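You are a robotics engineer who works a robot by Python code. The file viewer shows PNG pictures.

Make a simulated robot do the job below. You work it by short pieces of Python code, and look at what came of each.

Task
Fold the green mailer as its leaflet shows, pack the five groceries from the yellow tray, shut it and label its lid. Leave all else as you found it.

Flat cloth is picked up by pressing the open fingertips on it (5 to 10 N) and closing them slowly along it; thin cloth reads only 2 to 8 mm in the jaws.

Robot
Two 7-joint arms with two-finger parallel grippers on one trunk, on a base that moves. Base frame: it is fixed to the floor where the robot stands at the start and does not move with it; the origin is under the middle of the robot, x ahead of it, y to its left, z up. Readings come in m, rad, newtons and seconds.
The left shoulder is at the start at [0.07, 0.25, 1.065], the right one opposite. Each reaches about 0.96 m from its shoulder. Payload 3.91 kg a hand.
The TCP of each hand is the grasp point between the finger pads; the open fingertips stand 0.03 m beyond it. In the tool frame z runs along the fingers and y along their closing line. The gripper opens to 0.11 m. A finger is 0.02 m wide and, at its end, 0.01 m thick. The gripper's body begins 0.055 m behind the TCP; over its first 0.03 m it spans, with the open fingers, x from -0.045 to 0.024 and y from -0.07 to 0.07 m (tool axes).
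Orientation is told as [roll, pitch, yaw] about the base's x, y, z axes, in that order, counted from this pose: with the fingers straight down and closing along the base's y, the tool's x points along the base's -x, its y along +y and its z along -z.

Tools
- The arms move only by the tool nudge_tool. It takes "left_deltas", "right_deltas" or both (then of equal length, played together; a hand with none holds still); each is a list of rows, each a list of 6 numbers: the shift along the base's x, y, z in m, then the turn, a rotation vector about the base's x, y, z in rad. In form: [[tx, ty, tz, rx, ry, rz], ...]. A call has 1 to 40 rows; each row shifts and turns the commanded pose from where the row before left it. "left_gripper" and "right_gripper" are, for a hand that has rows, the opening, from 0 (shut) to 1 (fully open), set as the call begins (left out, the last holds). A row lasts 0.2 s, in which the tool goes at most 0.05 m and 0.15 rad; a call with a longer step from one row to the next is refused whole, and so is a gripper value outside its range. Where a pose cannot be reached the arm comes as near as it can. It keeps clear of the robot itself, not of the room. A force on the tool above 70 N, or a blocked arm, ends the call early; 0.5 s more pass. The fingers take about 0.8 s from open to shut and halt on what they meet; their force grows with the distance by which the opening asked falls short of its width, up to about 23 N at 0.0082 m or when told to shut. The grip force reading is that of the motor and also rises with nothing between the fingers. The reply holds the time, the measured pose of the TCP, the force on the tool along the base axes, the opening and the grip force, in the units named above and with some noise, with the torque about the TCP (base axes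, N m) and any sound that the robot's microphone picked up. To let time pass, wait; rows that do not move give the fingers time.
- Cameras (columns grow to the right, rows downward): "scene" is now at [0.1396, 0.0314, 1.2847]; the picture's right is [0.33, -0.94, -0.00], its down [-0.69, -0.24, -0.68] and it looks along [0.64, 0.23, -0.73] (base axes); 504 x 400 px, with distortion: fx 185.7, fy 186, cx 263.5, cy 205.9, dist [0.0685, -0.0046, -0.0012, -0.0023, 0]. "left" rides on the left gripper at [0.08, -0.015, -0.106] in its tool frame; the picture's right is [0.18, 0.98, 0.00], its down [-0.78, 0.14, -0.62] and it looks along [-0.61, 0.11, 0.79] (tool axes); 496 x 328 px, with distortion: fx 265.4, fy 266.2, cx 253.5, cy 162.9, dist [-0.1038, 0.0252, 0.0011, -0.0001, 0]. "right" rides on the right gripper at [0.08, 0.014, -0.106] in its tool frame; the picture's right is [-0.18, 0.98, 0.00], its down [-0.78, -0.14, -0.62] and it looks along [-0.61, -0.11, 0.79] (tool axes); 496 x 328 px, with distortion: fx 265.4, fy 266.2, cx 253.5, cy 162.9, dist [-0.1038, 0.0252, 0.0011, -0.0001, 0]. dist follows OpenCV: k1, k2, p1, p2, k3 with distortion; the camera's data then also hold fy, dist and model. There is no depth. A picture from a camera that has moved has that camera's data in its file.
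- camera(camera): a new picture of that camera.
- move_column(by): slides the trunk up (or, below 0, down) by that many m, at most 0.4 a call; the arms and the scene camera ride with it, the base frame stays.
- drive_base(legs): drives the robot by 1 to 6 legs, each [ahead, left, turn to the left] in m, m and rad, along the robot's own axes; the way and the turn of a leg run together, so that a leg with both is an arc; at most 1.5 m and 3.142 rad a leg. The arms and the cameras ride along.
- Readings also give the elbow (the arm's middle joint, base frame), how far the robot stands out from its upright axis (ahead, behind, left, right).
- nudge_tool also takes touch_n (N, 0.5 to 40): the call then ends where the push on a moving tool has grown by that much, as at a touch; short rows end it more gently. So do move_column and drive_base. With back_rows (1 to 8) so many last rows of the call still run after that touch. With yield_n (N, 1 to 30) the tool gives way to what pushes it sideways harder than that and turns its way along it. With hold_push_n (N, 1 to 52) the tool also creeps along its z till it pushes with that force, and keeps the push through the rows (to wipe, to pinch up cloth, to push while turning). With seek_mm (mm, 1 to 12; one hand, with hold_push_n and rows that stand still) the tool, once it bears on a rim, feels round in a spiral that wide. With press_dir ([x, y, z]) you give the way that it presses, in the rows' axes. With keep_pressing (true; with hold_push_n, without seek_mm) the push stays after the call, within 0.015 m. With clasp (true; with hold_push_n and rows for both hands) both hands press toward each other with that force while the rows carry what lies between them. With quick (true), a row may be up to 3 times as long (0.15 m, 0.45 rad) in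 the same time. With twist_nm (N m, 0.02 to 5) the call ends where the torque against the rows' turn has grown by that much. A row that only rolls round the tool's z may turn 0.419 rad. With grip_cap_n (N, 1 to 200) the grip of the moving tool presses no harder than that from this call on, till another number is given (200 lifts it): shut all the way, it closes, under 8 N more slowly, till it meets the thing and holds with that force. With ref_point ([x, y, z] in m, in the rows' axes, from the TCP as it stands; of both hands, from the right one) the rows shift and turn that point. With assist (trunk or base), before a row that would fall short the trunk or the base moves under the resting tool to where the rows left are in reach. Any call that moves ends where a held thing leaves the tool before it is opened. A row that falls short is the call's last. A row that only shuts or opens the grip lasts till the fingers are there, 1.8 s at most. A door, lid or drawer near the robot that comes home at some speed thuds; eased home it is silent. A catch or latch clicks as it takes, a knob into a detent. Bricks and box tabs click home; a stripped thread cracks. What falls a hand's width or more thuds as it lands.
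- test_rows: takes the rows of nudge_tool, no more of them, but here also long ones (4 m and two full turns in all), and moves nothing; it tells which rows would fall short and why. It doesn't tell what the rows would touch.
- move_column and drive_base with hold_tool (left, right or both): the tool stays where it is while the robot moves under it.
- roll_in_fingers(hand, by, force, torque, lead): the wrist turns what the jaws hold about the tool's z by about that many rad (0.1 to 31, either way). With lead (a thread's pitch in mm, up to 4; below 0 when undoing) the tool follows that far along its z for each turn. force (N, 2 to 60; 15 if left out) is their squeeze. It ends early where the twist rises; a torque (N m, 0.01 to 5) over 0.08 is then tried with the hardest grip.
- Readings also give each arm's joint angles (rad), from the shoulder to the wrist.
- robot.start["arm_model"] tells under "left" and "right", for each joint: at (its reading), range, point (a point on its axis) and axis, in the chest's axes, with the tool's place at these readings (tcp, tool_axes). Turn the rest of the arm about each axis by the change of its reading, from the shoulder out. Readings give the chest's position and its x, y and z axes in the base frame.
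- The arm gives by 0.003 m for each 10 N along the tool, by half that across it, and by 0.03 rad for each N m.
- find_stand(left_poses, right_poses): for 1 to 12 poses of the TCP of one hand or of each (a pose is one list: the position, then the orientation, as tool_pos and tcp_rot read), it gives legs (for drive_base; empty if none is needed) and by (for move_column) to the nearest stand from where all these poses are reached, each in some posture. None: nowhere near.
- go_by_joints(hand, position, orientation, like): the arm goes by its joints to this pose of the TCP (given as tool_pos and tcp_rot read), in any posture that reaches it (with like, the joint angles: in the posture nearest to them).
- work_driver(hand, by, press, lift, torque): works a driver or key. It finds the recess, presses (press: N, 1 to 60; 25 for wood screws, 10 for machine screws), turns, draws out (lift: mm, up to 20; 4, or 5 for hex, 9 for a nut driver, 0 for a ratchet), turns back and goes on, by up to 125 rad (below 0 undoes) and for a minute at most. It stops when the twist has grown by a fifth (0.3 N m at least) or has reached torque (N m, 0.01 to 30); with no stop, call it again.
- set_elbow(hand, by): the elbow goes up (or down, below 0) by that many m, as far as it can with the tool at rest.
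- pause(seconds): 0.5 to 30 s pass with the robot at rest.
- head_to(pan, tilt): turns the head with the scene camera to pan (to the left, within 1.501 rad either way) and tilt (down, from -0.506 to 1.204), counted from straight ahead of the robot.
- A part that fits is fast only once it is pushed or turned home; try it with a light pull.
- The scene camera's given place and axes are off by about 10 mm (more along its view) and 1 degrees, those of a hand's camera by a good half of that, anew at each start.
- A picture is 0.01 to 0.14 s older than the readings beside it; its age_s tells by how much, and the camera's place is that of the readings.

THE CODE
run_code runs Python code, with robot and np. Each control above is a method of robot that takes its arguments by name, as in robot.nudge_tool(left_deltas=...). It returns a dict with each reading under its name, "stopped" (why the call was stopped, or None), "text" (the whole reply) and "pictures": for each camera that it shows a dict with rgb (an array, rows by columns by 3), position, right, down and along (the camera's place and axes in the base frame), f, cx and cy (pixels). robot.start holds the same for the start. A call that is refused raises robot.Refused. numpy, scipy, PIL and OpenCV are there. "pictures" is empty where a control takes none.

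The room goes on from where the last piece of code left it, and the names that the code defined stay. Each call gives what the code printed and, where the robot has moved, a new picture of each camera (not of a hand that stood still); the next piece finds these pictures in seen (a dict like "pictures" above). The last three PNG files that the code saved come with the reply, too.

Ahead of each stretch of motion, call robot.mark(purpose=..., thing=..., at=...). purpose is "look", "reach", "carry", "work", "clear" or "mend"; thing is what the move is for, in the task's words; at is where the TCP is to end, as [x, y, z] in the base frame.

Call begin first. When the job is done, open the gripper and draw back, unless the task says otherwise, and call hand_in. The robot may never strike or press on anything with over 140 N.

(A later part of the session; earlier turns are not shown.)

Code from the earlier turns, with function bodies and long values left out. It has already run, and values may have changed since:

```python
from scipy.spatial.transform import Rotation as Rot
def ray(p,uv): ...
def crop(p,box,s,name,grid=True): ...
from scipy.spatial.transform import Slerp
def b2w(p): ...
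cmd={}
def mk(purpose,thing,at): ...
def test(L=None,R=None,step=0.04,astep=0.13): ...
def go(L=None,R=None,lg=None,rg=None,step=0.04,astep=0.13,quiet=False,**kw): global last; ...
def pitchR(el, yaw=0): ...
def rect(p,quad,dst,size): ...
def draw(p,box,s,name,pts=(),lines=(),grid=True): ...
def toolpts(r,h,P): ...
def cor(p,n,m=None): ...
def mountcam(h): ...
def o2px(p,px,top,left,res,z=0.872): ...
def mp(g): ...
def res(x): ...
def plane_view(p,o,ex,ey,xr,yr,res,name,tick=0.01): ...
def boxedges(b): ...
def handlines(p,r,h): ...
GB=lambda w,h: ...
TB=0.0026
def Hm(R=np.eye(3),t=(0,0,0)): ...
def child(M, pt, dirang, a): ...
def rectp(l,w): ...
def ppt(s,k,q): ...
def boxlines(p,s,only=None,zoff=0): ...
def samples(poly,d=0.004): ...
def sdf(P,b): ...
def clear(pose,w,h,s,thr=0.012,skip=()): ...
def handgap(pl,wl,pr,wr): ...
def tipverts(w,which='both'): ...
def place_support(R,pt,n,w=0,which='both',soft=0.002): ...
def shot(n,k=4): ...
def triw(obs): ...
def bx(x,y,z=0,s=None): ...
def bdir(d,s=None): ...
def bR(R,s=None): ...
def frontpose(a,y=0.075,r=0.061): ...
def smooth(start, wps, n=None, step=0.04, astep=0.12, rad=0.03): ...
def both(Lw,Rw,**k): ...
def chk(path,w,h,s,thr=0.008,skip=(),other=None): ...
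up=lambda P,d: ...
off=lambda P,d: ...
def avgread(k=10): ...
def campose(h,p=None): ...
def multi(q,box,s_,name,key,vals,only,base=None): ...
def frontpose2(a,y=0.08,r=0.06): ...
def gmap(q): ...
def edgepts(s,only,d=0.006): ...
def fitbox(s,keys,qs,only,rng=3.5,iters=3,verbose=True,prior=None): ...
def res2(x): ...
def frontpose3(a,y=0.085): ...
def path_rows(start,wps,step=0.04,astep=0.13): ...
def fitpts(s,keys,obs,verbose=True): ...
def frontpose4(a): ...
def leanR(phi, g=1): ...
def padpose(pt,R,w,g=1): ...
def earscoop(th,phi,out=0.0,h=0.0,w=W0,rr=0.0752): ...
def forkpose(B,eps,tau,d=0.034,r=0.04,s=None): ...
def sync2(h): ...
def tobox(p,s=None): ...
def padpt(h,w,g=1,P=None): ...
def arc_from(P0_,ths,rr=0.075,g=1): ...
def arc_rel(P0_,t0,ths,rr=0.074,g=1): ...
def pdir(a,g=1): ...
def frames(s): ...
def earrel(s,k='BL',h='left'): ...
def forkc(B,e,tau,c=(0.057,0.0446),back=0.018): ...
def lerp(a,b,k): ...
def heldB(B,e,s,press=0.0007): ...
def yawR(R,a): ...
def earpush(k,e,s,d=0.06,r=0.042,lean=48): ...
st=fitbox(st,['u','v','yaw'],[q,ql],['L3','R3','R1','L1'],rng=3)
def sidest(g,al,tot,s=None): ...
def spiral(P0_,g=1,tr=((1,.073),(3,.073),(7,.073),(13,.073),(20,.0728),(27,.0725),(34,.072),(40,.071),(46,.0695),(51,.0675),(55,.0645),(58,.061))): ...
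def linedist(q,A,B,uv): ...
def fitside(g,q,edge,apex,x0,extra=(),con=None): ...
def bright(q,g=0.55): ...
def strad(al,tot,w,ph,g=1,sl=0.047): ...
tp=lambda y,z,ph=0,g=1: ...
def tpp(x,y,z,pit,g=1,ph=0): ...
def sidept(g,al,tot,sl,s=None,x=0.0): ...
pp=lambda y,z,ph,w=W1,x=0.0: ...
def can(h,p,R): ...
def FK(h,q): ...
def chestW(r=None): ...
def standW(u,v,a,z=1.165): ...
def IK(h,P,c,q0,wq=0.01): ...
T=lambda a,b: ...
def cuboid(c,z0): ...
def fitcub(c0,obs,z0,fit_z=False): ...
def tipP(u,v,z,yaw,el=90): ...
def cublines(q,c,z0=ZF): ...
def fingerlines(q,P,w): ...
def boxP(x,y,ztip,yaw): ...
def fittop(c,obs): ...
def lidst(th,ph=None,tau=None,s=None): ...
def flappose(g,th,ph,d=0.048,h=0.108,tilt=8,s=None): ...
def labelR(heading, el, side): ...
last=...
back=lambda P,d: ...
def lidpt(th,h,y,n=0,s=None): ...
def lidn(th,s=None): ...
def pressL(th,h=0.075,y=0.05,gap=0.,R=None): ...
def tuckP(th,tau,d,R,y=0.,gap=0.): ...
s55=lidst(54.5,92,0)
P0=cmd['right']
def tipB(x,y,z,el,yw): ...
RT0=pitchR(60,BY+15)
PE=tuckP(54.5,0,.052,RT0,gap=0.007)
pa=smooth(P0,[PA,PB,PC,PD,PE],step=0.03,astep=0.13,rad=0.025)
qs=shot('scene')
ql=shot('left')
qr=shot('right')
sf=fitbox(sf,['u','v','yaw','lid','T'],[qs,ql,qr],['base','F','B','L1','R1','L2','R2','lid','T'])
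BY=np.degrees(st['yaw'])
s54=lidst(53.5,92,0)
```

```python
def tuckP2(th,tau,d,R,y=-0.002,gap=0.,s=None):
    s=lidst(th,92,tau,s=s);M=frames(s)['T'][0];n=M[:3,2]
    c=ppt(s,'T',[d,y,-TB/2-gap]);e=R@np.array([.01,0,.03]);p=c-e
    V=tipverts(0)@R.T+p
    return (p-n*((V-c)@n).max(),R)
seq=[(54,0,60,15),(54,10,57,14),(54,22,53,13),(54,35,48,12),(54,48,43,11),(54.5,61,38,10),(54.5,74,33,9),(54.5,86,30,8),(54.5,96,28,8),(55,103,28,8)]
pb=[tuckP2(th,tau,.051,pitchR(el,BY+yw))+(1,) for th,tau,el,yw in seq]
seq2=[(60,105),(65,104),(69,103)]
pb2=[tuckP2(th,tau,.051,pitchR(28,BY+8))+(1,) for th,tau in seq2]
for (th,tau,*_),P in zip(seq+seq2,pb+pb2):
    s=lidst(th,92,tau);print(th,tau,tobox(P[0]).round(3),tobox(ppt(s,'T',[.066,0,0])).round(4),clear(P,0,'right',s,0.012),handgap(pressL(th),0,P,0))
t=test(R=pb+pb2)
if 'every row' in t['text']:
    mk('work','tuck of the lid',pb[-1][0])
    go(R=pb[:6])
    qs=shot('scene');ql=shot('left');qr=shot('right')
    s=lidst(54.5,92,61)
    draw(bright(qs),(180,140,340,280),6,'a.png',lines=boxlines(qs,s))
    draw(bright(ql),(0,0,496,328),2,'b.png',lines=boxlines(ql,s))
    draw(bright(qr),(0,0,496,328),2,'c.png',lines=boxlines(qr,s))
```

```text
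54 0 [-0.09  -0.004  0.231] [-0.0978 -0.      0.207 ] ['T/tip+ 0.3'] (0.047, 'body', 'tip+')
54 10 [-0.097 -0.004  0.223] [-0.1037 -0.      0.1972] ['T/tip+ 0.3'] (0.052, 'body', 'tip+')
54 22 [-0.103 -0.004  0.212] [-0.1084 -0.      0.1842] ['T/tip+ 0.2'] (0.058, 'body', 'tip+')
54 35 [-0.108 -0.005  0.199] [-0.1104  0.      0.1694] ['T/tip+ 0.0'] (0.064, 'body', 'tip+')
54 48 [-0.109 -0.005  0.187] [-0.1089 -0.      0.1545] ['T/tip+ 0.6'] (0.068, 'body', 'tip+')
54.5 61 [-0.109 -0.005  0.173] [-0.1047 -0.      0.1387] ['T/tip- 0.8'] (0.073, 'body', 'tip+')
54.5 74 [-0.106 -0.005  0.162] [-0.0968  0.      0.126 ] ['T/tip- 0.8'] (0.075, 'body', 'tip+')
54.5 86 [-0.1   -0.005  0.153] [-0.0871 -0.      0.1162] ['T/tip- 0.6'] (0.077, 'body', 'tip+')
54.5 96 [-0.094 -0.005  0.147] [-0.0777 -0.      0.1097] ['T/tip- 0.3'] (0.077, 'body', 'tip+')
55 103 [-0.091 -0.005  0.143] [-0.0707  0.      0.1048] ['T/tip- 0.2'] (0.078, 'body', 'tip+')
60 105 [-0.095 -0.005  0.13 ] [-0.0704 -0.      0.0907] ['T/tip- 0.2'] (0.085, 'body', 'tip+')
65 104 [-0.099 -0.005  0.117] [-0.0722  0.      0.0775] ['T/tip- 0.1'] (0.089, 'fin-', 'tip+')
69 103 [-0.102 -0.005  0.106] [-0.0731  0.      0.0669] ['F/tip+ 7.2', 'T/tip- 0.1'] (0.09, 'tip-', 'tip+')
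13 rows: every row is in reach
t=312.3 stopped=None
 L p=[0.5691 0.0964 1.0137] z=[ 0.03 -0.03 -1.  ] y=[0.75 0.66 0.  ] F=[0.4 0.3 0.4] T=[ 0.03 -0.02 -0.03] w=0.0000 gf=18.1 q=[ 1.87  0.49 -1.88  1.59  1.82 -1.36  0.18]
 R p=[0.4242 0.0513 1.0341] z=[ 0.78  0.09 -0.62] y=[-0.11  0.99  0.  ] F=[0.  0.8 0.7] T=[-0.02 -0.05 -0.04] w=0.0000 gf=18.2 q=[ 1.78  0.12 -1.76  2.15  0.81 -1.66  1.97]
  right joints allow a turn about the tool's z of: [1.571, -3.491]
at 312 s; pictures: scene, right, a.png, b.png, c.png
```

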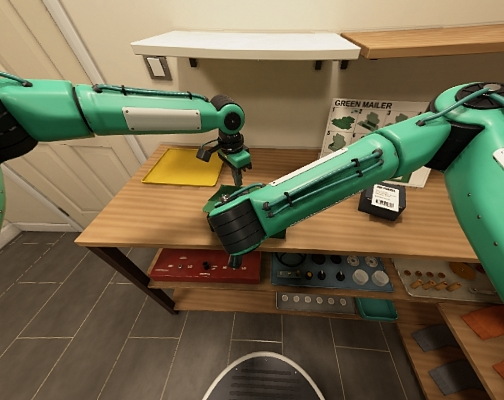

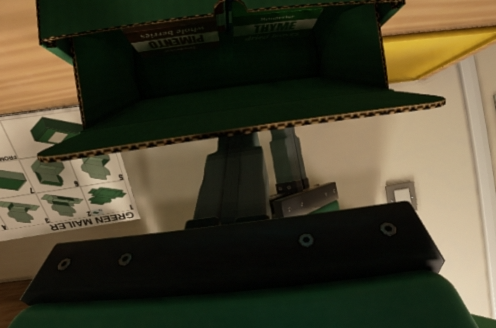

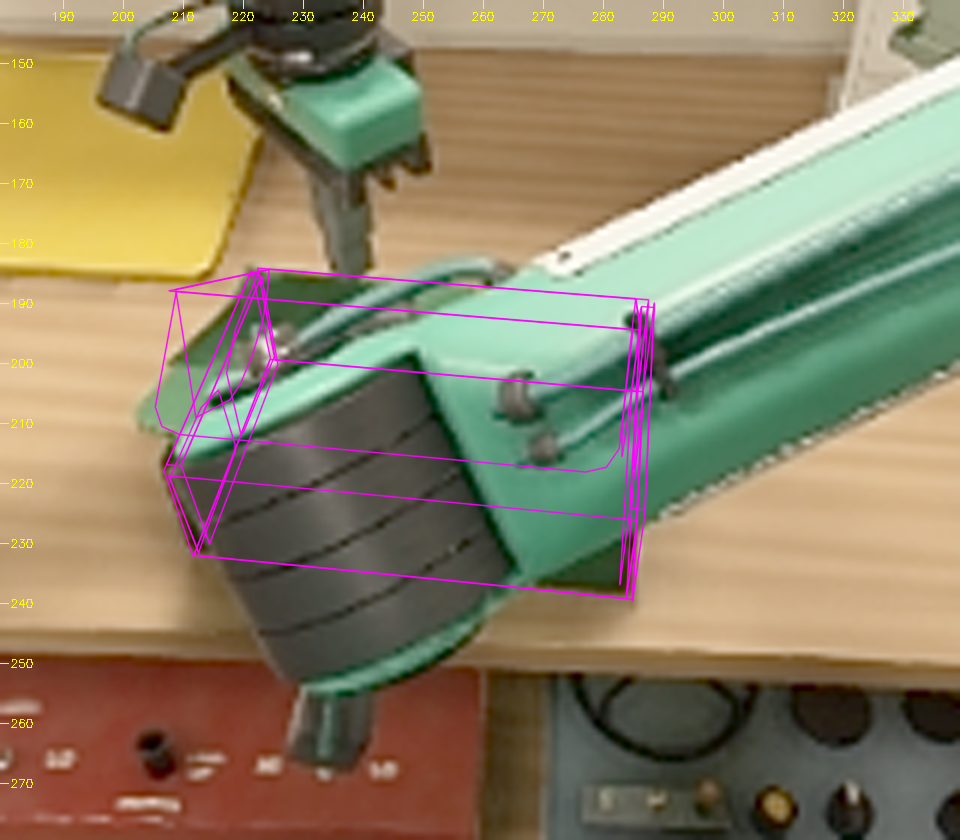

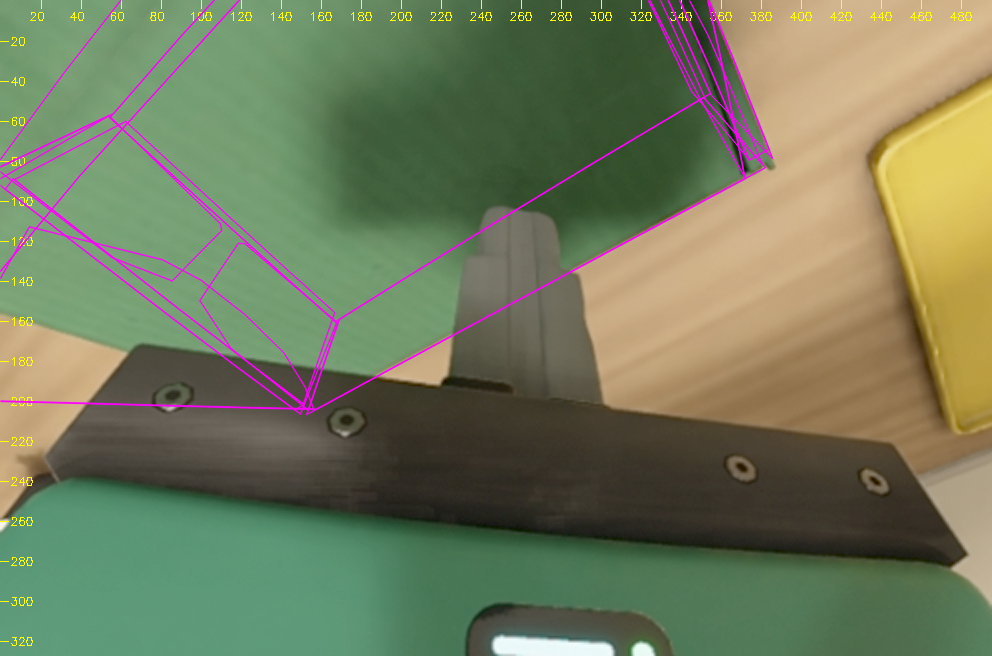

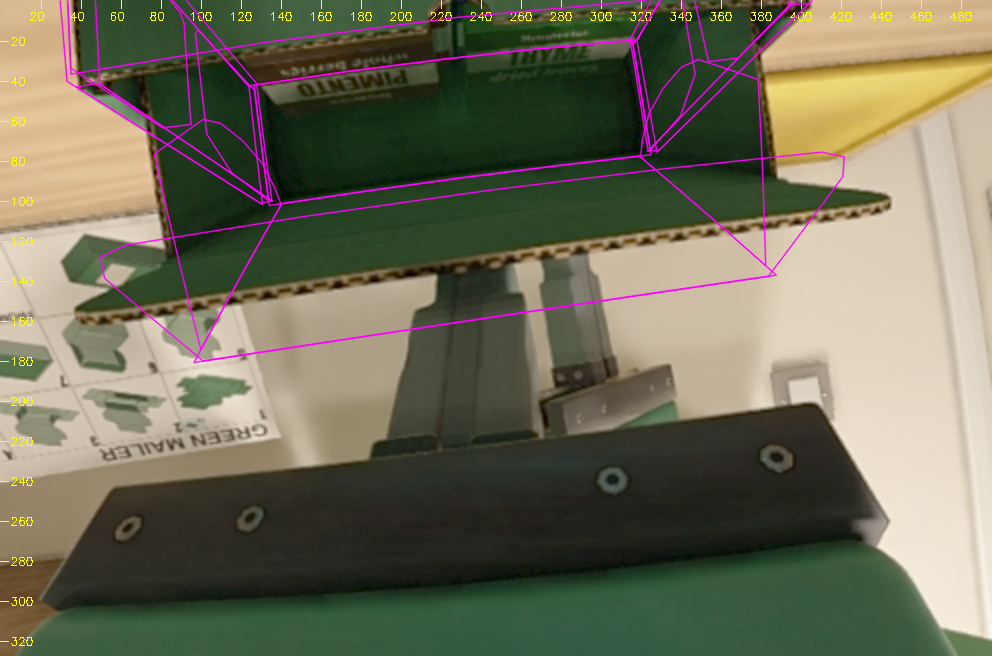

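```python
crop(bright(qr,0.45),(20,0,200,180),5,'a.png');crop(bright(qr,0.45),(300,0,470,140),5,'b.png')
s=lidst(67,92,13)
draw(bright(qr),(0,0,496,240),2,'c.png',lines=boxlines(qr,s,only=['T','lid','F','DL','DR']))
for nm,uv in(('lidR',(82.5,128)),('lidL',(386.5,88))):
    g=-1 if nm=='lidR' else 1
    d=b2w(ray(qr,[uv])[0]);o=b2w(qr['position']);ob=tobox(o);db=tobox(o+d)-ob
    X=ob+db*(g*0.1125-ob[1])/db[1];print(nm,X.round(4),'len',np.hypot(X[0]-.0827,X[2]-.076).round(4),np.degrees(np.arctan2(.0827-X[0],X[2]-.076)).round(1))
print(tobox(b2w(qr['position'])))
```

```text
lidR [-0.0545 -0.1125  0.1294] len 0.1472 68.7
lidL [-0.0547  0.1125  0.1305] len 0.1478 68.3
[-0.2414 -0.0101  0.1725]
at 312 s; pictures: a.png, b.png, c.png
```

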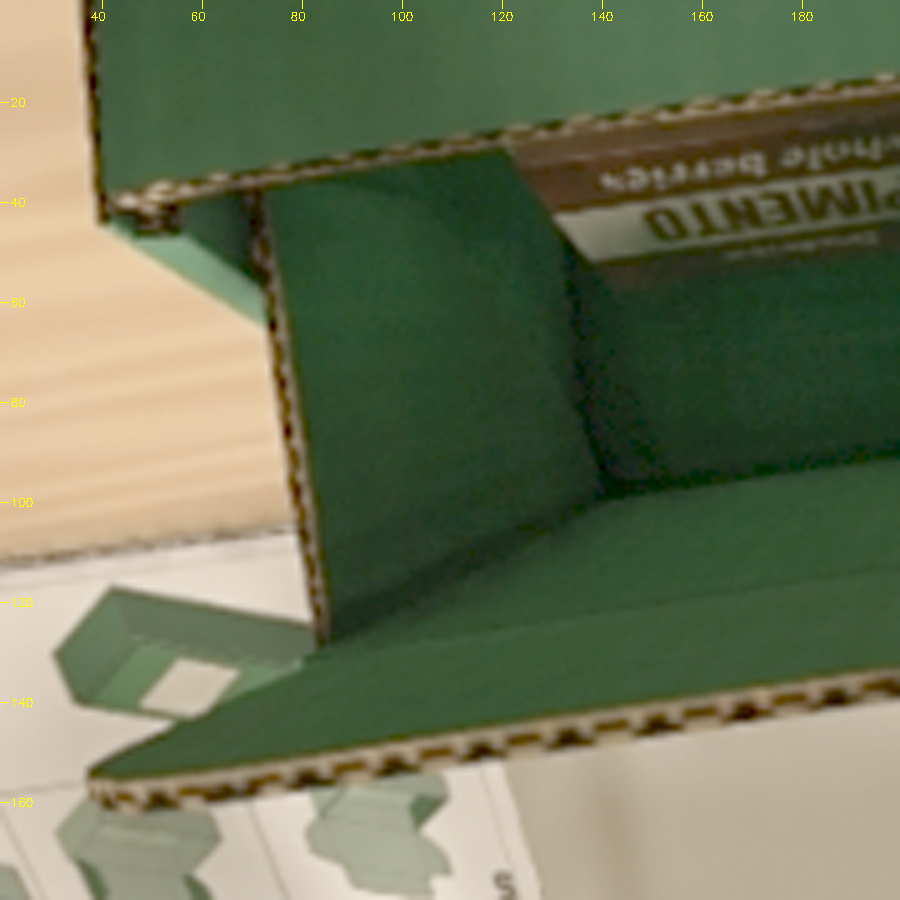

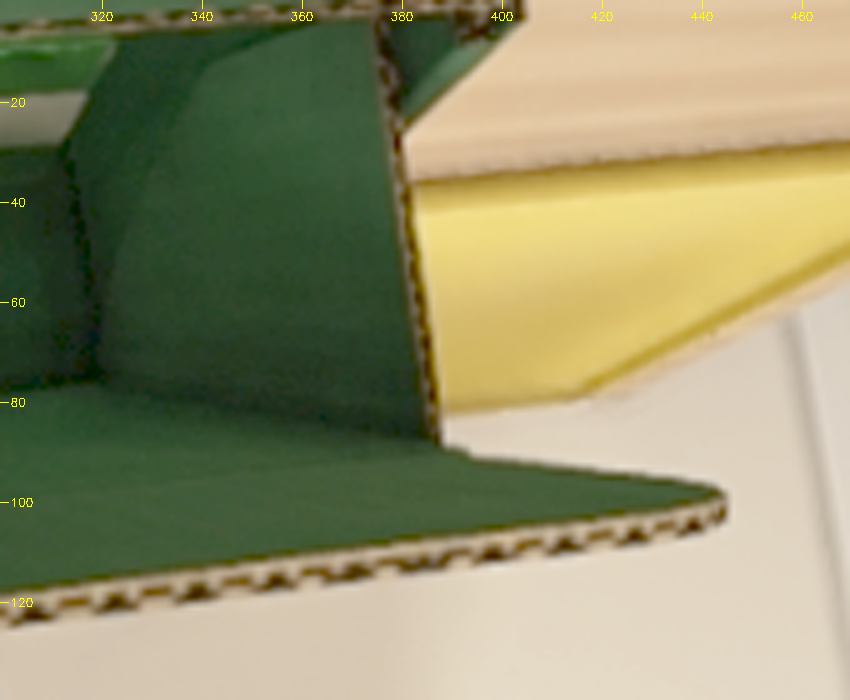

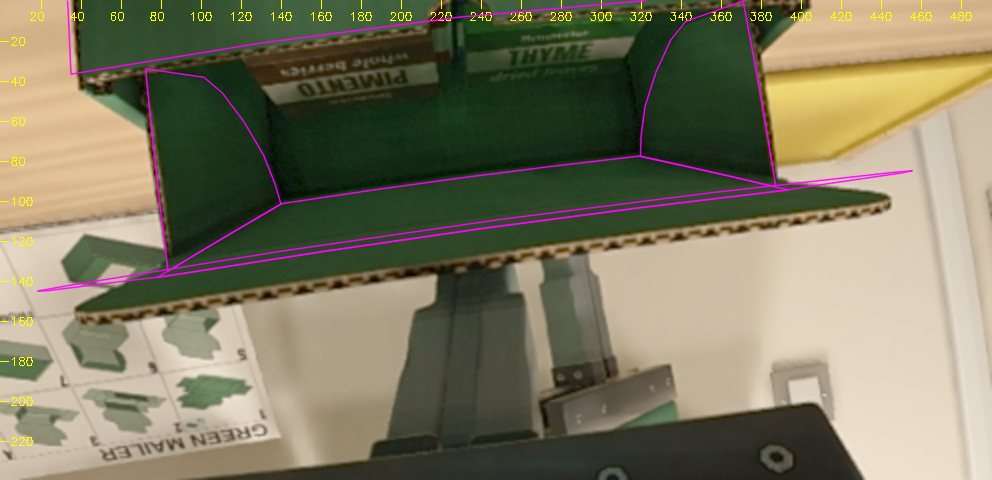

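```python
crop(bright(qs,0.5),(195,180,240,225),16,'a.png')
for uv in[(202.3,208),(203,210.5),(205.5,212)]:
    X,e=triw([(qr,(444.5,100.5)),(qs,uv)]);print(tobox(X).round(4),e)
def onplaneB(q,uv,p0,n):
    d=b2w(ray(q,[uv])[0]);o=b2w(q['position']);return o+d*((p0-o)@n)/(d@n)
for tau in(0,2,4,6):
    s=lidst(68.5,92,tau);M=frames(s)['T'][0]
    print(tau,[((onplaneB(qr,uv,M[:3,3],M[:3,2])-M[:3,3])@M[:3,:3]).round(4)[:2] for uv in[(60,159),(140,146),(200,137),(300,121),(400,108),(444,100.5),(38,157)]])
```

```text
[-0.1121  0.1079  0.1539] [array([-1.1,  0.4]), array([-0.2,  0.1])]
[-0.1203  0.1018  0.1548] [array([ 1.2, -0.5]), array([ 0.2, -0.1])]
[-0.1271  0.0937  0.1562] [array([-1.9,  0.8]), array([-0.3,  0.2])]
0 [array([ 0.0655, -0.0862]), array([ 0.0648, -0.05  ]), array([ 0.0648, -0.0232]), array([0.0614, 0.0231]), array([0.0614, 0.0747]), array([0.0568, 0.1045]), array([ 0.0548, -0.1036])]
2 [array([ 0.076 , -0.0792]), array([ 0.0753, -0.0463]), array([ 0.0753, -0.022 ]), array([0.0717, 0.0202]), array([0.0717, 0.0674]), array([0.0668, 0.0952]), array([ 0.0646, -0.0963])]
4 [array([ 0.0908, -0.0695]), array([ 0.09  , -0.0413]), array([ 0.0901, -0.0204]), array([0.0863, 0.0162]), array([0.0863, 0.057 ]), array([0.0811, 0.082 ]), array([ 0.0787, -0.0858])]
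6 [array([ 0.1128, -0.0552]), array([ 0.1121, -0.0338]), array([ 0.1121, -0.0179]), array([0.1085, 0.0101]), array([0.1085, 0.0414]), array([0.1034, 0.0616]), array([ 0.1011, -0.0694])]
at 312 s; pictures: a.png
```

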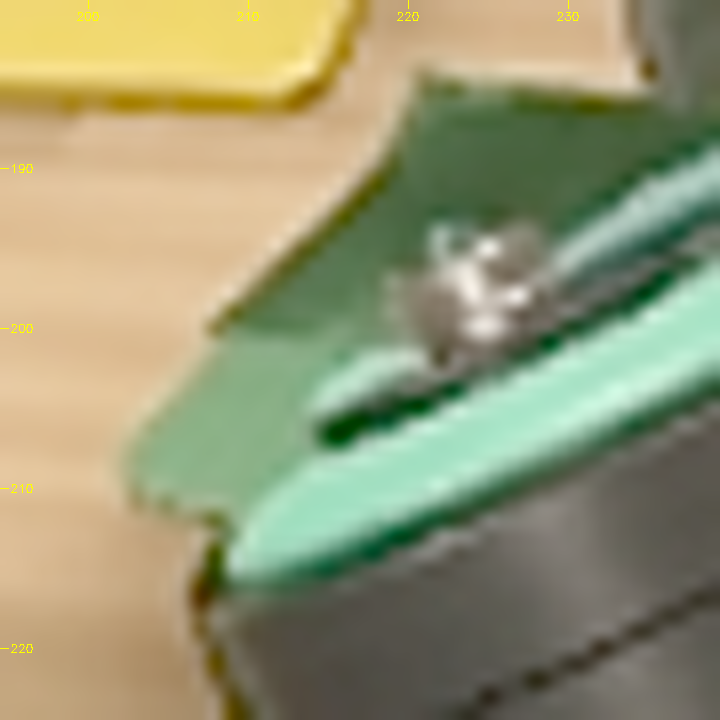

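```python
def pinchL(th,tau,d=0.040,ytip=0.087,tilt=0):
    s=lidst(th,92,tau);M=frames(s)['T'][0];ed=M[:3,0];ey=M[:3,1];t=np.radians(tilt)
    z=-np.cos(t)*ey+np.sin(t)*ed;x=np.cos(t)*ed+np.sin(t)*ey;R=np.array([x,np.cross(z,x),z]).T
    return (ppt(s,'T',[d,ytip,0])-0.03*z,R)
s68=lidst(68.5,92,1)
PP=pinchL(68.5,1);P0=cmd['left'];print(tobox(PP[0]),PP[1].round(2),(Rot.from_matrix(PP[1]@P0[1].T)).magnitude())
Rm=Slerp([0,1],Rot.from_matrix([P0[1],PP[1]]))
def tipAt(x,y,z,R): return (bx(x,y,z)-0.03*R[:,2],R)
W1=tipAt(-0.02,0.115,0.15,Rm(0.45).as_matrix());W2=(back(PP,0.05)[0],Rm(0.97).as_matrix())
pl=smooth(P0,[W1,W2,PP],step=0.03,astep=0.145,rad=0.025)
print(len(pl));chk(pl,0.036,'left',s68,thr=0.012,other=(cmd['right'],0))
fold=[(68.5-10.5*min(1,t/0.9)**1.0,1+91*t) for t in np.linspace(0,1,11)[1:]]
plf=[pinchL(th,tau)+(1,) for th,tau in fold]
for (th,tau),P in zip(fold,plf): print(round(th,1),round(tau,1),tobox(P[0]).round(3),tobox(ppt(lidst(th,92,tau),'T',[.066,0,0])).round(3),clear(P,0.003,'left',lidst(th,92,tau),0.015,skip=('T',)))
t=test(L=pl+plf)
c=chestW();q=np.array(last['left_joint angles'])
for P in pl+plf:
    q,e,m,el=IK('left',P,c,q);print(tobox(P[0]).round(3),q.round(2),round(e,3),round(m,2),el.round(2))
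```

```text
[-0.1009  0.117   0.1475] [[-0.93 -0.35 -0.07]
 [ 0.06  0.02 -1.  ]
 [ 0.35 -0.94  0.  ]] 1.8530310568265582
15
67.3 10.1 [-0.101  0.117  0.145] [-0.127 -0.     0.151] []
66.2 19.2 [-0.101  0.117  0.143] [-0.127 -0.     0.145] []
65.0 28.3 [-0.1    0.117  0.14 ] [-0.126  0.     0.139] []
63.8 37.4 [-0.097  0.117  0.137] [-0.123  0.     0.132] []
62.7 46.5 [-0.095  0.117  0.135] [-0.119  0.     0.126] []
61.5 55.6 [-0.091  0.117  0.133] [-0.114  0.     0.121] []
60.3 64.7 [-0.087  0.117  0.131] [-0.108  0.     0.116] []
59.2 73.8 [-0.081  0.117  0.129] [-0.1    0.     0.111] ['DL/fin+ 10.6']
58.0 82.9 [-0.076  0.117  0.128] [-0.092  0.     0.108] ['DL/fin+ 5.4']
58.0 92.0 [-0.07   0.117  0.125] [-0.083  0.     0.102] ['DL/fin+ 1.5']
26 rows: every row is in reach
[0.024 0.06  0.157] [ 1.84  0.56 -1.85  1.57  1.91 -1.37  0.17] 0.0 0.64 [[0.01 0.15 1.16]
 [0.01 0.22 1.16]
 [0.11 0.29 1.19]
 [0.34 0.42 1.25]
 [0.43 0.34 1.24]
 [0.57 0.13 1.21]
 [0.57 0.13 1.15]]
[0.017 0.074 0.16 ] [ 1.82  0.62 -1.82  1.57  2.   -1.36  0.16] 0.0 0.65 [[0.01 0.15 1.16]
 [0.01 0.22 1.16]
 [0.1  0.3  1.18]
 [0.33 0.45 1.24]
 [0.42 0.36 1.23]
 [0.58 0.17 1.2 ]
 [0.57 0.16 1.15]]
[0.01  0.089 0.163] [ 1.79  0.68 -1.79  1.57  2.09 -1.36  0.15] 0.0 0.65 [[0.01 0.15 1.16]
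 [0.01 0.22 1.16]
 [0.1  0.3  1.18]
 [0.32 0.47 1.23]
 [0.41 0.39 1.22]
 [0.58 0.2  1.2 ]
 [0.57 0.18 1.15]]
[0.002 0.103 0.166] [ 1.76  0.74 -1.76  1.56  2.18 -1.36  0.15] 0.0 0.65 [[0.01 0.15 1.16]
 [0.01 0.22 1.16]
 [0.09 0.31 1.18]
 [0.31 0.48 1.21]
 [0.41 0.41 1.21]
 [0.58 0.24 1.19]
 [0.57 0.21 1.15]]
[-0.005  0.117  0.169] [ 1.73  0.8  -1.74  1.56  2.27 -1.35  0.15] 0.0 0.59 [[0.01 0.15 1.16]
 [0.01 0.22 1.16]
 [0.09 0.31 1.17]
 [0.29 0.5  1.2 ]
 [0.4  0.44 1.2 ]
 [0.58 0.27 1.19]
 [0.57 0.24 1.14]]
[-0.014  0.129  0.17 ] [ 1.69  0.86 -1.72  1.56  2.36 -1.34  0.15] 0.0 0.5 [[0.01 0.15 1.16]
 [0.01 0.22 1.16]
 [0.09 0.32 1.17]
 [0.28 0.52 1.19]
 [0.38 0.46 1.19]
 [0.58 0.3  1.17]
 [0.56 0.26 1.13]]
[-0.024  0.137  0.169] [ 1.65  0.91 -1.7   1.58  2.45 -1.32  0.15] 0.0 0.41 [[0.01 0.15 1.16]
 [0.01 0.22 1.16]
 [0.08 0.32 1.17]
 [0.27 0.53 1.18]
 [0.37 0.48 1.17]
 [0.57 0.32 1.16]
 [0.56 0.29 1.12]]
[-0.036  0.143  0.166] [ 1.6   0.96 -1.68  1.61  2.54 -1.28  0.16] 0.0 0.32 [[0.01 0.15 1.16]
 [0.01 0.22 1.16]
 [0.08 0.32 1.16]
 [0.25 0.54 1.17]
 [0.36 0.49 1.16]
 [0.56 0.34 1.14]
 [0.54 0.3  1.1 ]]
[-0.049  0.147  0.162] [ 1.55  1.02 -1.67  1.64  2.63 -1.24  0.16] 0.0 0.23 [[0.01 0.15 1.16]
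 [0.01 0.22 1.16]
 [0.07 0.33 1.16]
 [0.23 0.56 1.15]
 [0.34 0.51 1.14]
 [0.54 0.36 1.11]
 [0.53 0.32 1.09]]
[-0.061  0.152  0.159] [ 1.5   1.07 -1.65  1.67  2.73 -1.2   0.14] 0.0 0.13 [[0.01 0.15 1.16]
 [0.01 0.22 1.16]
 [0.06 0.33 1.16]
 [0.21 0.57 1.14]
 [0.32 0.52 1.13]
 [0.53 0.38 1.09]
 [0.52 0.33 1.07]]
[-0.073  0.157  0.155] [ 1.44  1.12 -1.64  1.7   2.83 -1.16  0.12] 0.0 0.03 [[0.01 0.15 1.16]
 [0.01 0.22 1.16]
 [0.06 0.33 1.15]
 [0.2  0.58 1.13]
 [0.3  0.53 1.11]
 [0.51 0.39 1.07]
 [0.5  0.34 1.05]]
[-0.086  0.161  0.152] [ 1.23  1.16 -1.44  1.74  2.86 -1.14  0.16] 0.0 0.0 [[0.01 0.15 1.16]
 [0.01 0.22 1.16]
 [0.05 0.34 1.15]
 [0.17 0.59 1.1 ]
 [0.28 0.54 1.08]
 [0.49 0.4  1.04]
 [0.48 0.35 1.03]]
[-0.097  0.162  0.149] [ 0.94  1.17 -1.14  1.78  2.86 -1.11  0.23] 0.0 0.0 [[0.01 0.15 1.16]
 [0.01 0.22 1.16]
 [0.04 0.34 1.13]
 [0.15 0.59 1.07]
 [0.26 0.54 1.05]
 [0.47 0.41 1.02]
 [0.46 0.35 1.02]]
[-0.101  0.145  0.148] [ 0.85  1.15 -1.06  1.82  2.86 -1.05  0.25] 0.0 0.0 [[0.01 0.15 1.16]
 [0.01 0.22 1.16]
 [0.04 0.33 1.13]
 [0.14 0.59 1.05]
 [0.25 0.53 1.03]
 [0.46 0.39 1.01]
 [0.45 0.34 1.01]]
[-0.101  0.117  0.148] [ 0.85  1.12 -1.07  1.86  2.86 -0.97  0.27] 0.0 0.0 [[0.01 0.15 1.16]
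 [0.01 0.22 1.16]
 [0.05 0.33 1.13]
 [0.15 0.58 1.04]
 [0.26 0.52 1.03]
 [0.45 0.37 1.01]
 [0.45 0.31 1.01]]
[-0.101  0.117  0.145] [ 0.82  1.11 -1.04  1.86  2.84 -0.98  0.14] 0.0 0.02 [[0.01 0.15 1.16]
 [0.01 0.22 1.16]
 [0.05 0.33 1.12]
 [0.15 0.58 1.04]
 [0.26 0.52 1.02]
 [0.45 0.37 1.01]
 [0.45 0.31 1.01]]
[-0.101  0.117  0.143] [ 0.79  1.1  -1.01  1.86  2.83 -0.98  0.01] 0.0 0.04 [[0.01 0.15 1.16]
 [0.01 0.22 1.16]
 [0.05 0.33 1.12]
 [0.15 0.58 1.03]
 [0.26 0.52 1.02]
 [0.45 0.37 1.  ]
 [0.45 0.31 1.  ]]
[-0.1    0.117  0.14 ] [ 0.77  1.09 -0.98  1.85  2.81 -0.99 -0.12] 0.0 0.06 [[0.01 0.15 1.16]
 [0.01 0.22 1.16]
 [0.05 0.33 1.12]
 [0.15 0.57 1.03]
 [0.26 0.52 1.01]
 [0.46 0.37 1.  ]
 [0.45 0.31 1.  ]]
[-0.097  0.117  0.137] [ 0.74  1.08 -0.95  1.84  2.79 -1.   -0.24] 0.0 0.08 [[0.01 0.15 1.16]
 [0.01 0.22 1.16]
 [0.05 0.33 1.12]
 [0.15 0.57 1.02]
 [0.26 0.52 1.01]
 [0.46 0.37 1.  ]
 [0.45 0.31 1.  ]]
[-0.095  0.117  0.135] [ 0.72  1.06 -0.92  1.83  2.76 -1.01 -0.37] 0.0 0.1 [[0.01 0.15 1.16]
 [0.01 0.22 1.16]
 [0.05 0.33 1.12]
 [0.15 0.57 1.01]
 [0.26 0.51 1.  ]
 [0.46 0.37 1.  ]
 [0.46 0.31 1.  ]]
[-0.091  0.117  0.133] [ 0.7   1.05 -0.89  1.81  2.74 -1.02 -0.49] 0.0 0.12 [[0.01 0.15 1.16]
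 [0.01 0.22 1.16]
 [0.05 0.33 1.12]
 [0.15 0.56 1.01]
 [0.26 0.51 1.  ]
 [0.46 0.37 0.99]
 [0.46 0.31 0.99]]
[-0.087  0.117  0.131] [ 0.69  1.03 -0.87  1.8   2.72 -1.03 -0.61] 0.0 0.15 [[0.01 0.15 1.16]
 [0.01 0.22 1.16]
 [0.05 0.33 1.11]
 [0.15 0.56 1.  ]
 [0.26 0.51 0.99]
 [0.47 0.36 0.99]
 [0.47 0.31 0.99]]
[-0.081  0.117  0.129] [ 0.67  1.   -0.84  1.78  2.69 -1.05 -0.73] 0.0 0.17 [[0.01 0.15 1.16]
 [0.01 0.22 1.16]
 [0.05 0.33 1.11]
 [0.16 0.56 0.99]
 [0.27 0.5  0.99]
 [0.47 0.36 0.99]
 [0.47 0.31 0.99]]
[-0.076  0.117  0.128] [ 0.66  0.98 -0.81  1.76  2.67 -1.06 -0.85] 0.0 0.2 [[0.01 0.15 1.16]
 [0.01 0.22 1.16]
 [0.05 0.32 1.11]
 [0.16 0.55 0.98]
 [0.27 0.5  0.98]
 [0.48 0.36 0.99]
 [0.48 0.31 0.99]]
[-0.07   0.117  0.125] [ 0.64  0.95 -0.78  1.74  2.64 -1.08 -0.99] 0.0 0.23 [[0.01 0.15 1.16]
 [0.01 0.22 1.16]
 [0.05 0.32 1.11]
 [0.16 0.54 0.98]
 [0.27 0.5  0.97]
 [0.48 0.36 0.98]
 [0.48 0.31 0.98]]
at 312 s; pictures: scene
```

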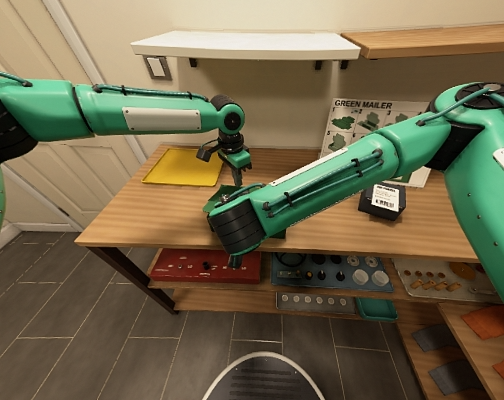

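```python
PP=pinchL(68.5,1,ytip=0.088)
pl=smooth(P0,[W1,W2,PP],step=0.03,astep=0.145,rad=0.025)
mk('mend','tuck of the lid',PP[0])
go(L=pl,lg=0.036)
qs=shot('scene');ql=shot('left');qr=shot('right')
draw(bright(qs),(160,140,320,280),6,'a.png',lines=boxlines(qs,s68,only=['T','lid','F']))
draw(bright(ql),(0,0,496,328),2,'b.png',lines=boxlines(ql,s68,only=['T','lid','F','DL','L1']))
draw(bright(qr),(0,0,496,328),2,'c.png',lines=boxlines(qr,s68,only=['T','lid','F']))
```

```text
t=315.7 stopped=None
 L p=[0.4387 0.175  1.0052] z=[-0.07 -1.    0.  ] y=[-0.35  0.02 -0.94] F=[ 0.1 -1.   0.2] T=[-0.03 -0.   -0.01] w=0.0361 gf=0.2 q=[ 0.78  1.1  -0.99  1.87  2.81 -0.97  0.3 ]
 R p=[0.4247 0.0515 1.0338] z=[ 0.78  0.09 -0.62] y=[-0.11  0.99  0.  ] F=[ 0.9 -0.5  1.1] T=[ 0.01 -0.09  0.  ] w=0.0000 gf=17.8 q=[ 1.79  0.12 -1.77  2.15  0.81 -1.65  1.98]
  left joints allow a turn about the tool's z of: [4.014, -2.618]
at 316 s; pictures: scene, left, a.png, b.png, c.png
```

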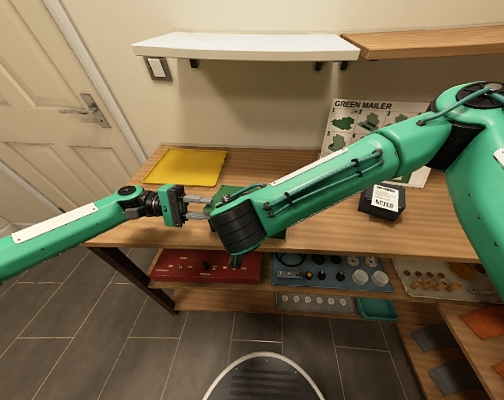

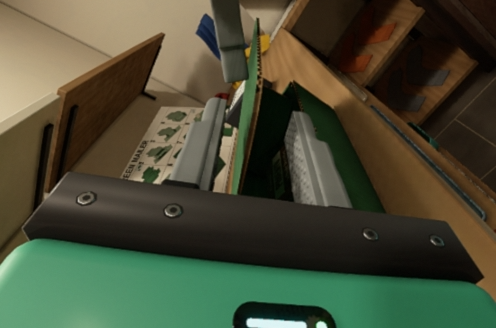

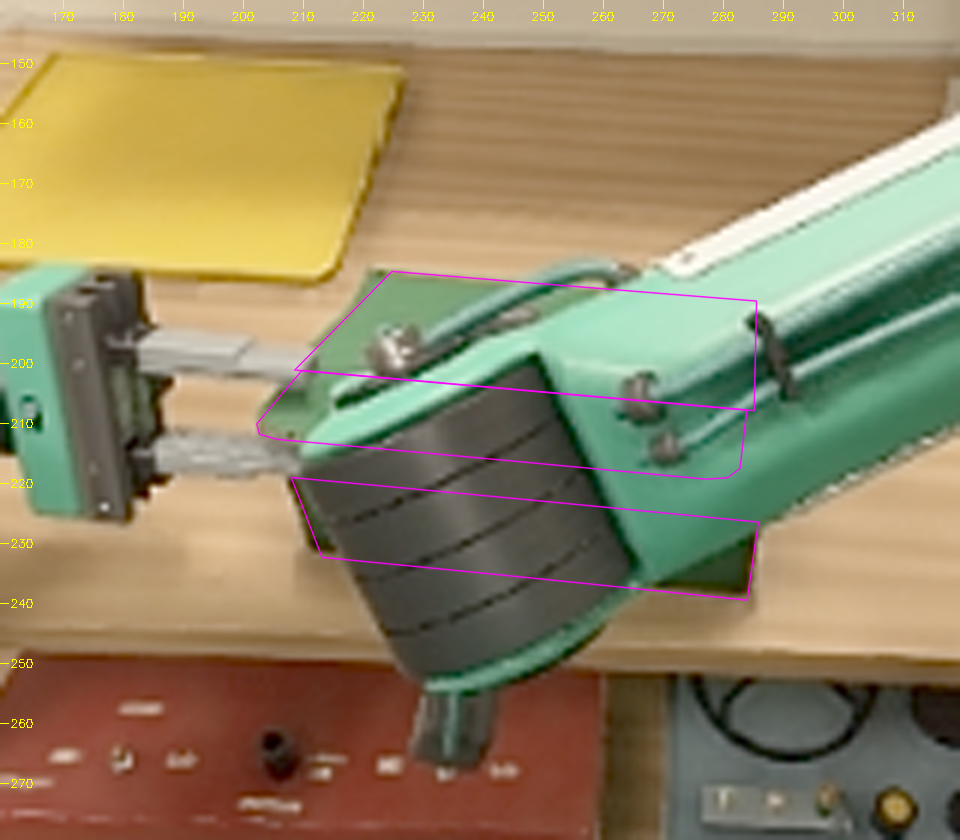

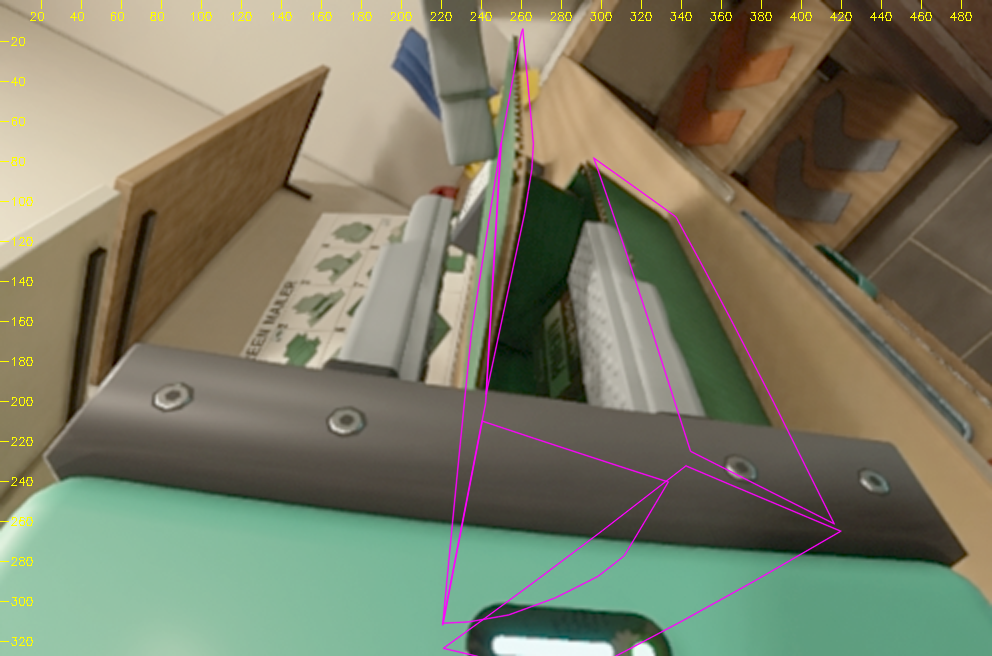

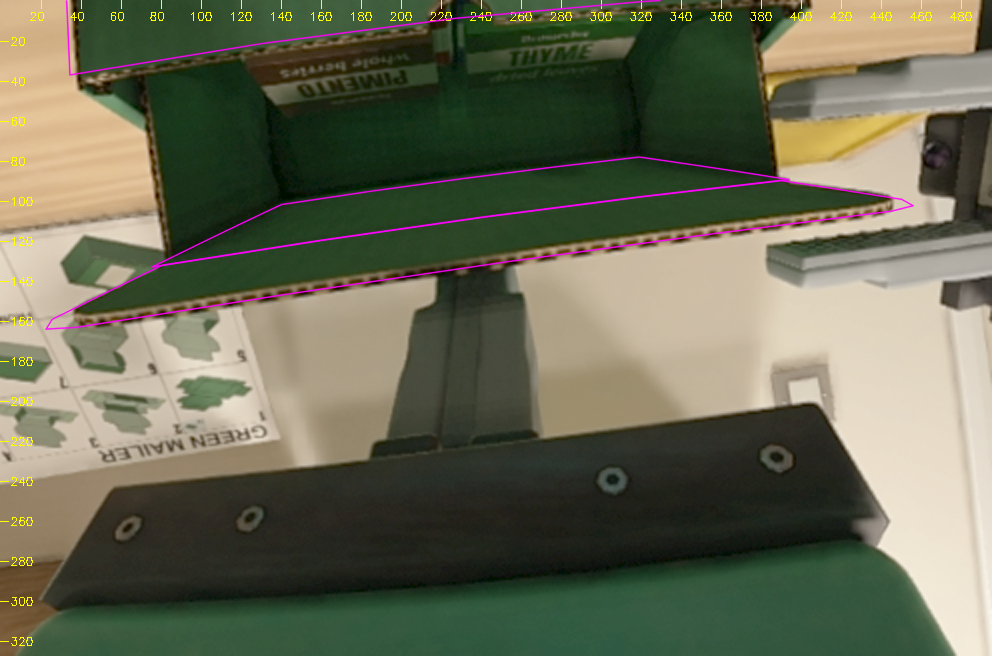

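```python
sync2('left');M=frames(s68)['T'][0];loc=(cmd['left'][0]-M[:3,3])@M[:3,:3];print(loc.round(4),(M[:3,:3].T@cmd['left'][1]).round(3))
DP=float(loc[0]);YT=0.0885
fold=[(68.5-10.5*min(1,t/0.9),1+87*t) for t in np.linspace(0,1,12)[1:]]
plf=[pinchL(th,tau,d=DP,ytip=YT)+(1,) for th,tau in fold]
RT1=pitchR(30,BY+8)
PR1=tuckP2(58,88,.052,RT1,gap=0.003)
P0r=cmd['right'];Rm=Slerp([0,1],Rot.from_matrix([P0r[1],RT1]))
prf=[]
for i,t in enumerate(np.linspace(0,1,12)[1:]):
    k=max(0,(t-0.15)/0.85)**1.5;prf.append((P0r[0]*(1-k)+PR1[0]*k+np.array([0,0,0.003])*np.sin(np.pi*t),Rm(k).as_matrix(),1))
for (th,tau),A,B in zip(fold,plf,prf):
    s=lidst(th,92,tau);print(round(th,1),round(tau,1),tobox(B[0]).round(3),clear(A,0.003,'left',s,0.015,skip=('T',)),clear(B,0,'right',s,0.03),handgap(A,0.003,B,0))
t=test(L=plf,R=prf)
if 'every row' in t['text']:
    mk('work','tuck of the lid',plf[-1][0])
    go(L=[pinchL(68.8,1,d=DP,ytip=YT)+(3,)],lg=0.0)
```

```text
[0.0406 0.116  0.0025] [[ 1.     0.001 -0.001]
 [-0.001 -0.002 -1.   ]
 [-0.001  1.    -0.002]]
67.4 8.9 [-0.109 -0.005  0.174] [] ['lid/tip- 28.0', 'T/tip+ 2.8'] (0.08, 'tip-', 'fin+')
66.4 16.8 [-0.109 -0.005  0.175] [] ['lid/tip- 27.6', 'T/tip+ 4.4'] (0.08, 'tip-', 'fin+')
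65.3 24.7 [-0.109 -0.005  0.174] [] ['lid/tip- 26.3', 'T/tip+ 4.9'] (0.08, 'tip-', 'tip+')
64.3 32.6 [-0.109 -0.005  0.172] [] ['lid/tip- 24.5', 'T/tip- 4.5'] (0.08, 'tip-', 'tip+')
63.2 40.5 [-0.108 -0.005  0.17 ] [] ['lid/tip- 22.3', 'T/tip- 3.5'] (0.08, 'tip-', 'tip+')
62.1 48.5 [-0.108 -0.005  0.167] [] ['lid/tip- 20.5', 'T/tip- 2.3'] (0.08, 'tip-', 'tip+')
61.1 56.4 [-0.107 -0.005  0.163] [] ['lid/tip- 19.9', 'T/tip- 1.0'] (0.08, 'tip-', 'tip+')
60.0 64.3 [-0.107 -0.005  0.158] [] ['lid/tip- 20.9', 'T/tip- 0.3'] (0.08, 'tip+', 'tip+')
59.0 72.2 [-0.106 -0.005  0.154] ['DL/fin+ 12.2'] ['lid/tip- 23.8', 'T/tip- -0.2'] (0.08, 'tip+', 'tip+')
58.0 80.1 [-0.105 -0.005  0.148] ['DL/fin+ 7.8'] ['lid/tip- 27.9', 'T/tip- 0.5'] (0.08, 'tip+', 'tip+')
58.0 88.0 [-0.105 -0.005  0.143] ['DL/fin+ 4.0'] ['T/tip- 3.2'] (0.08, 'tip+', 'tip+')
11 rows: every row is in reach
t=316.7 stopped=None
 L p=[0.4405 0.179  1.0056] z=[-0.08 -1.   -0.  ] y=[-0.34  0.03 -0.94] F=[-0.4 -0.8  1.7] T=[ 0.11 -0.02 -0.06] w=0.0020 gf=23.1 q=[ 0.71  1.08 -0.89  1.86  2.76 -1.01  0.34]
 R p=[0.4246 0.0513 1.0338] z=[ 0.78  0.09 -0.62] y=[-0.11  0.99  0.  ] F=[-1.1 -0.2  0.6] T=[-0.02  0.05 -0.05] w=0.0000 gf=17.8 q=[ 1.79  0.12 -1.77  2.15  0.81 -1.65  1.98]
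  left joints allow a turn about the tool's z of: [4.014, -2.618]
at 317 s; pictures: scene, left
```

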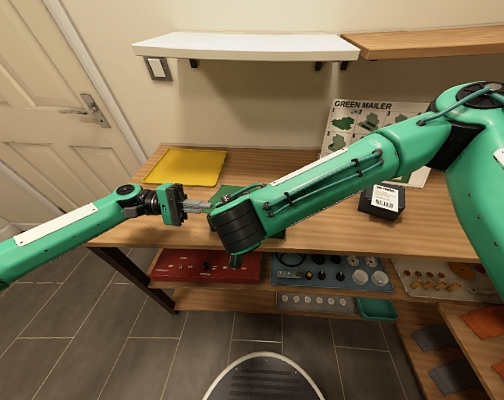

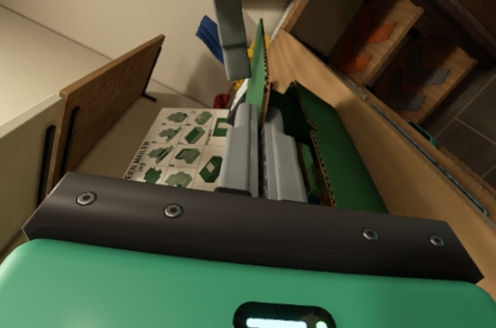

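```python
prf=[]
for i,t in enumerate(np.linspace(0,1,12)[1:]):
    k=max(0,(t-0.15)/0.85)**1.7;prf.append((P0r[0]*(1-k)+PR1[0]*k+bdir([-0.002,0,0.003])*np.sin(np.pi*t**1.5),Rm(k).as_matrix(),1))
go(L=plf,R=prf)
qs=shot('scene');ql=shot('left');qr=shot('right');s=lidst(58,92,88)
draw(bright(qs),(160,140,320,280),6,'a.png',lines=boxlines(qs,s,only=['T','lid','F']))
draw(bright(ql),(0,0,496,328),2,'b.png',lines=boxlines(ql,s,only=['T','lid','F','DL','L1']))
draw(bright(qr),(0,0,496,328),2,'c.png',lines=boxlines(qr,s,only=['T','lid','F']))
```

```text
t=319.9 stopped=None
 L p=[0.4714 0.1775 0.987 ] z=[-0.06 -1.   -0.  ] y=[ 0.83 -0.05 -0.56] F=[ 0.3 -0.4  0.8] T=[0.04 0.26 0.12] w=0.0023 gf=23.0 q=[ 0.44  0.78 -0.42  1.76  2.36 -1.22 -0.71]
 R p=[0.4307 0.0538 1.0018] z=[ 0.86  0.07 -0.5 ] y=[-0.08  1.   -0.  ] F=[ 0.9  0.8 -0.2] T=[0.01 0.02 0.04] w=0.0000 gf=17.8 q=[ 1.75  0.06 -1.89  2.14  0.63 -1.72  2.09]
  left joints allow a turn about the tool's z of: [2.618, -4.014]
  right joints allow a turn about the tool's z of: [2.269, -2.443]
at 320 s; pictures: scene, right, left, a.png, b.png, c.png
```

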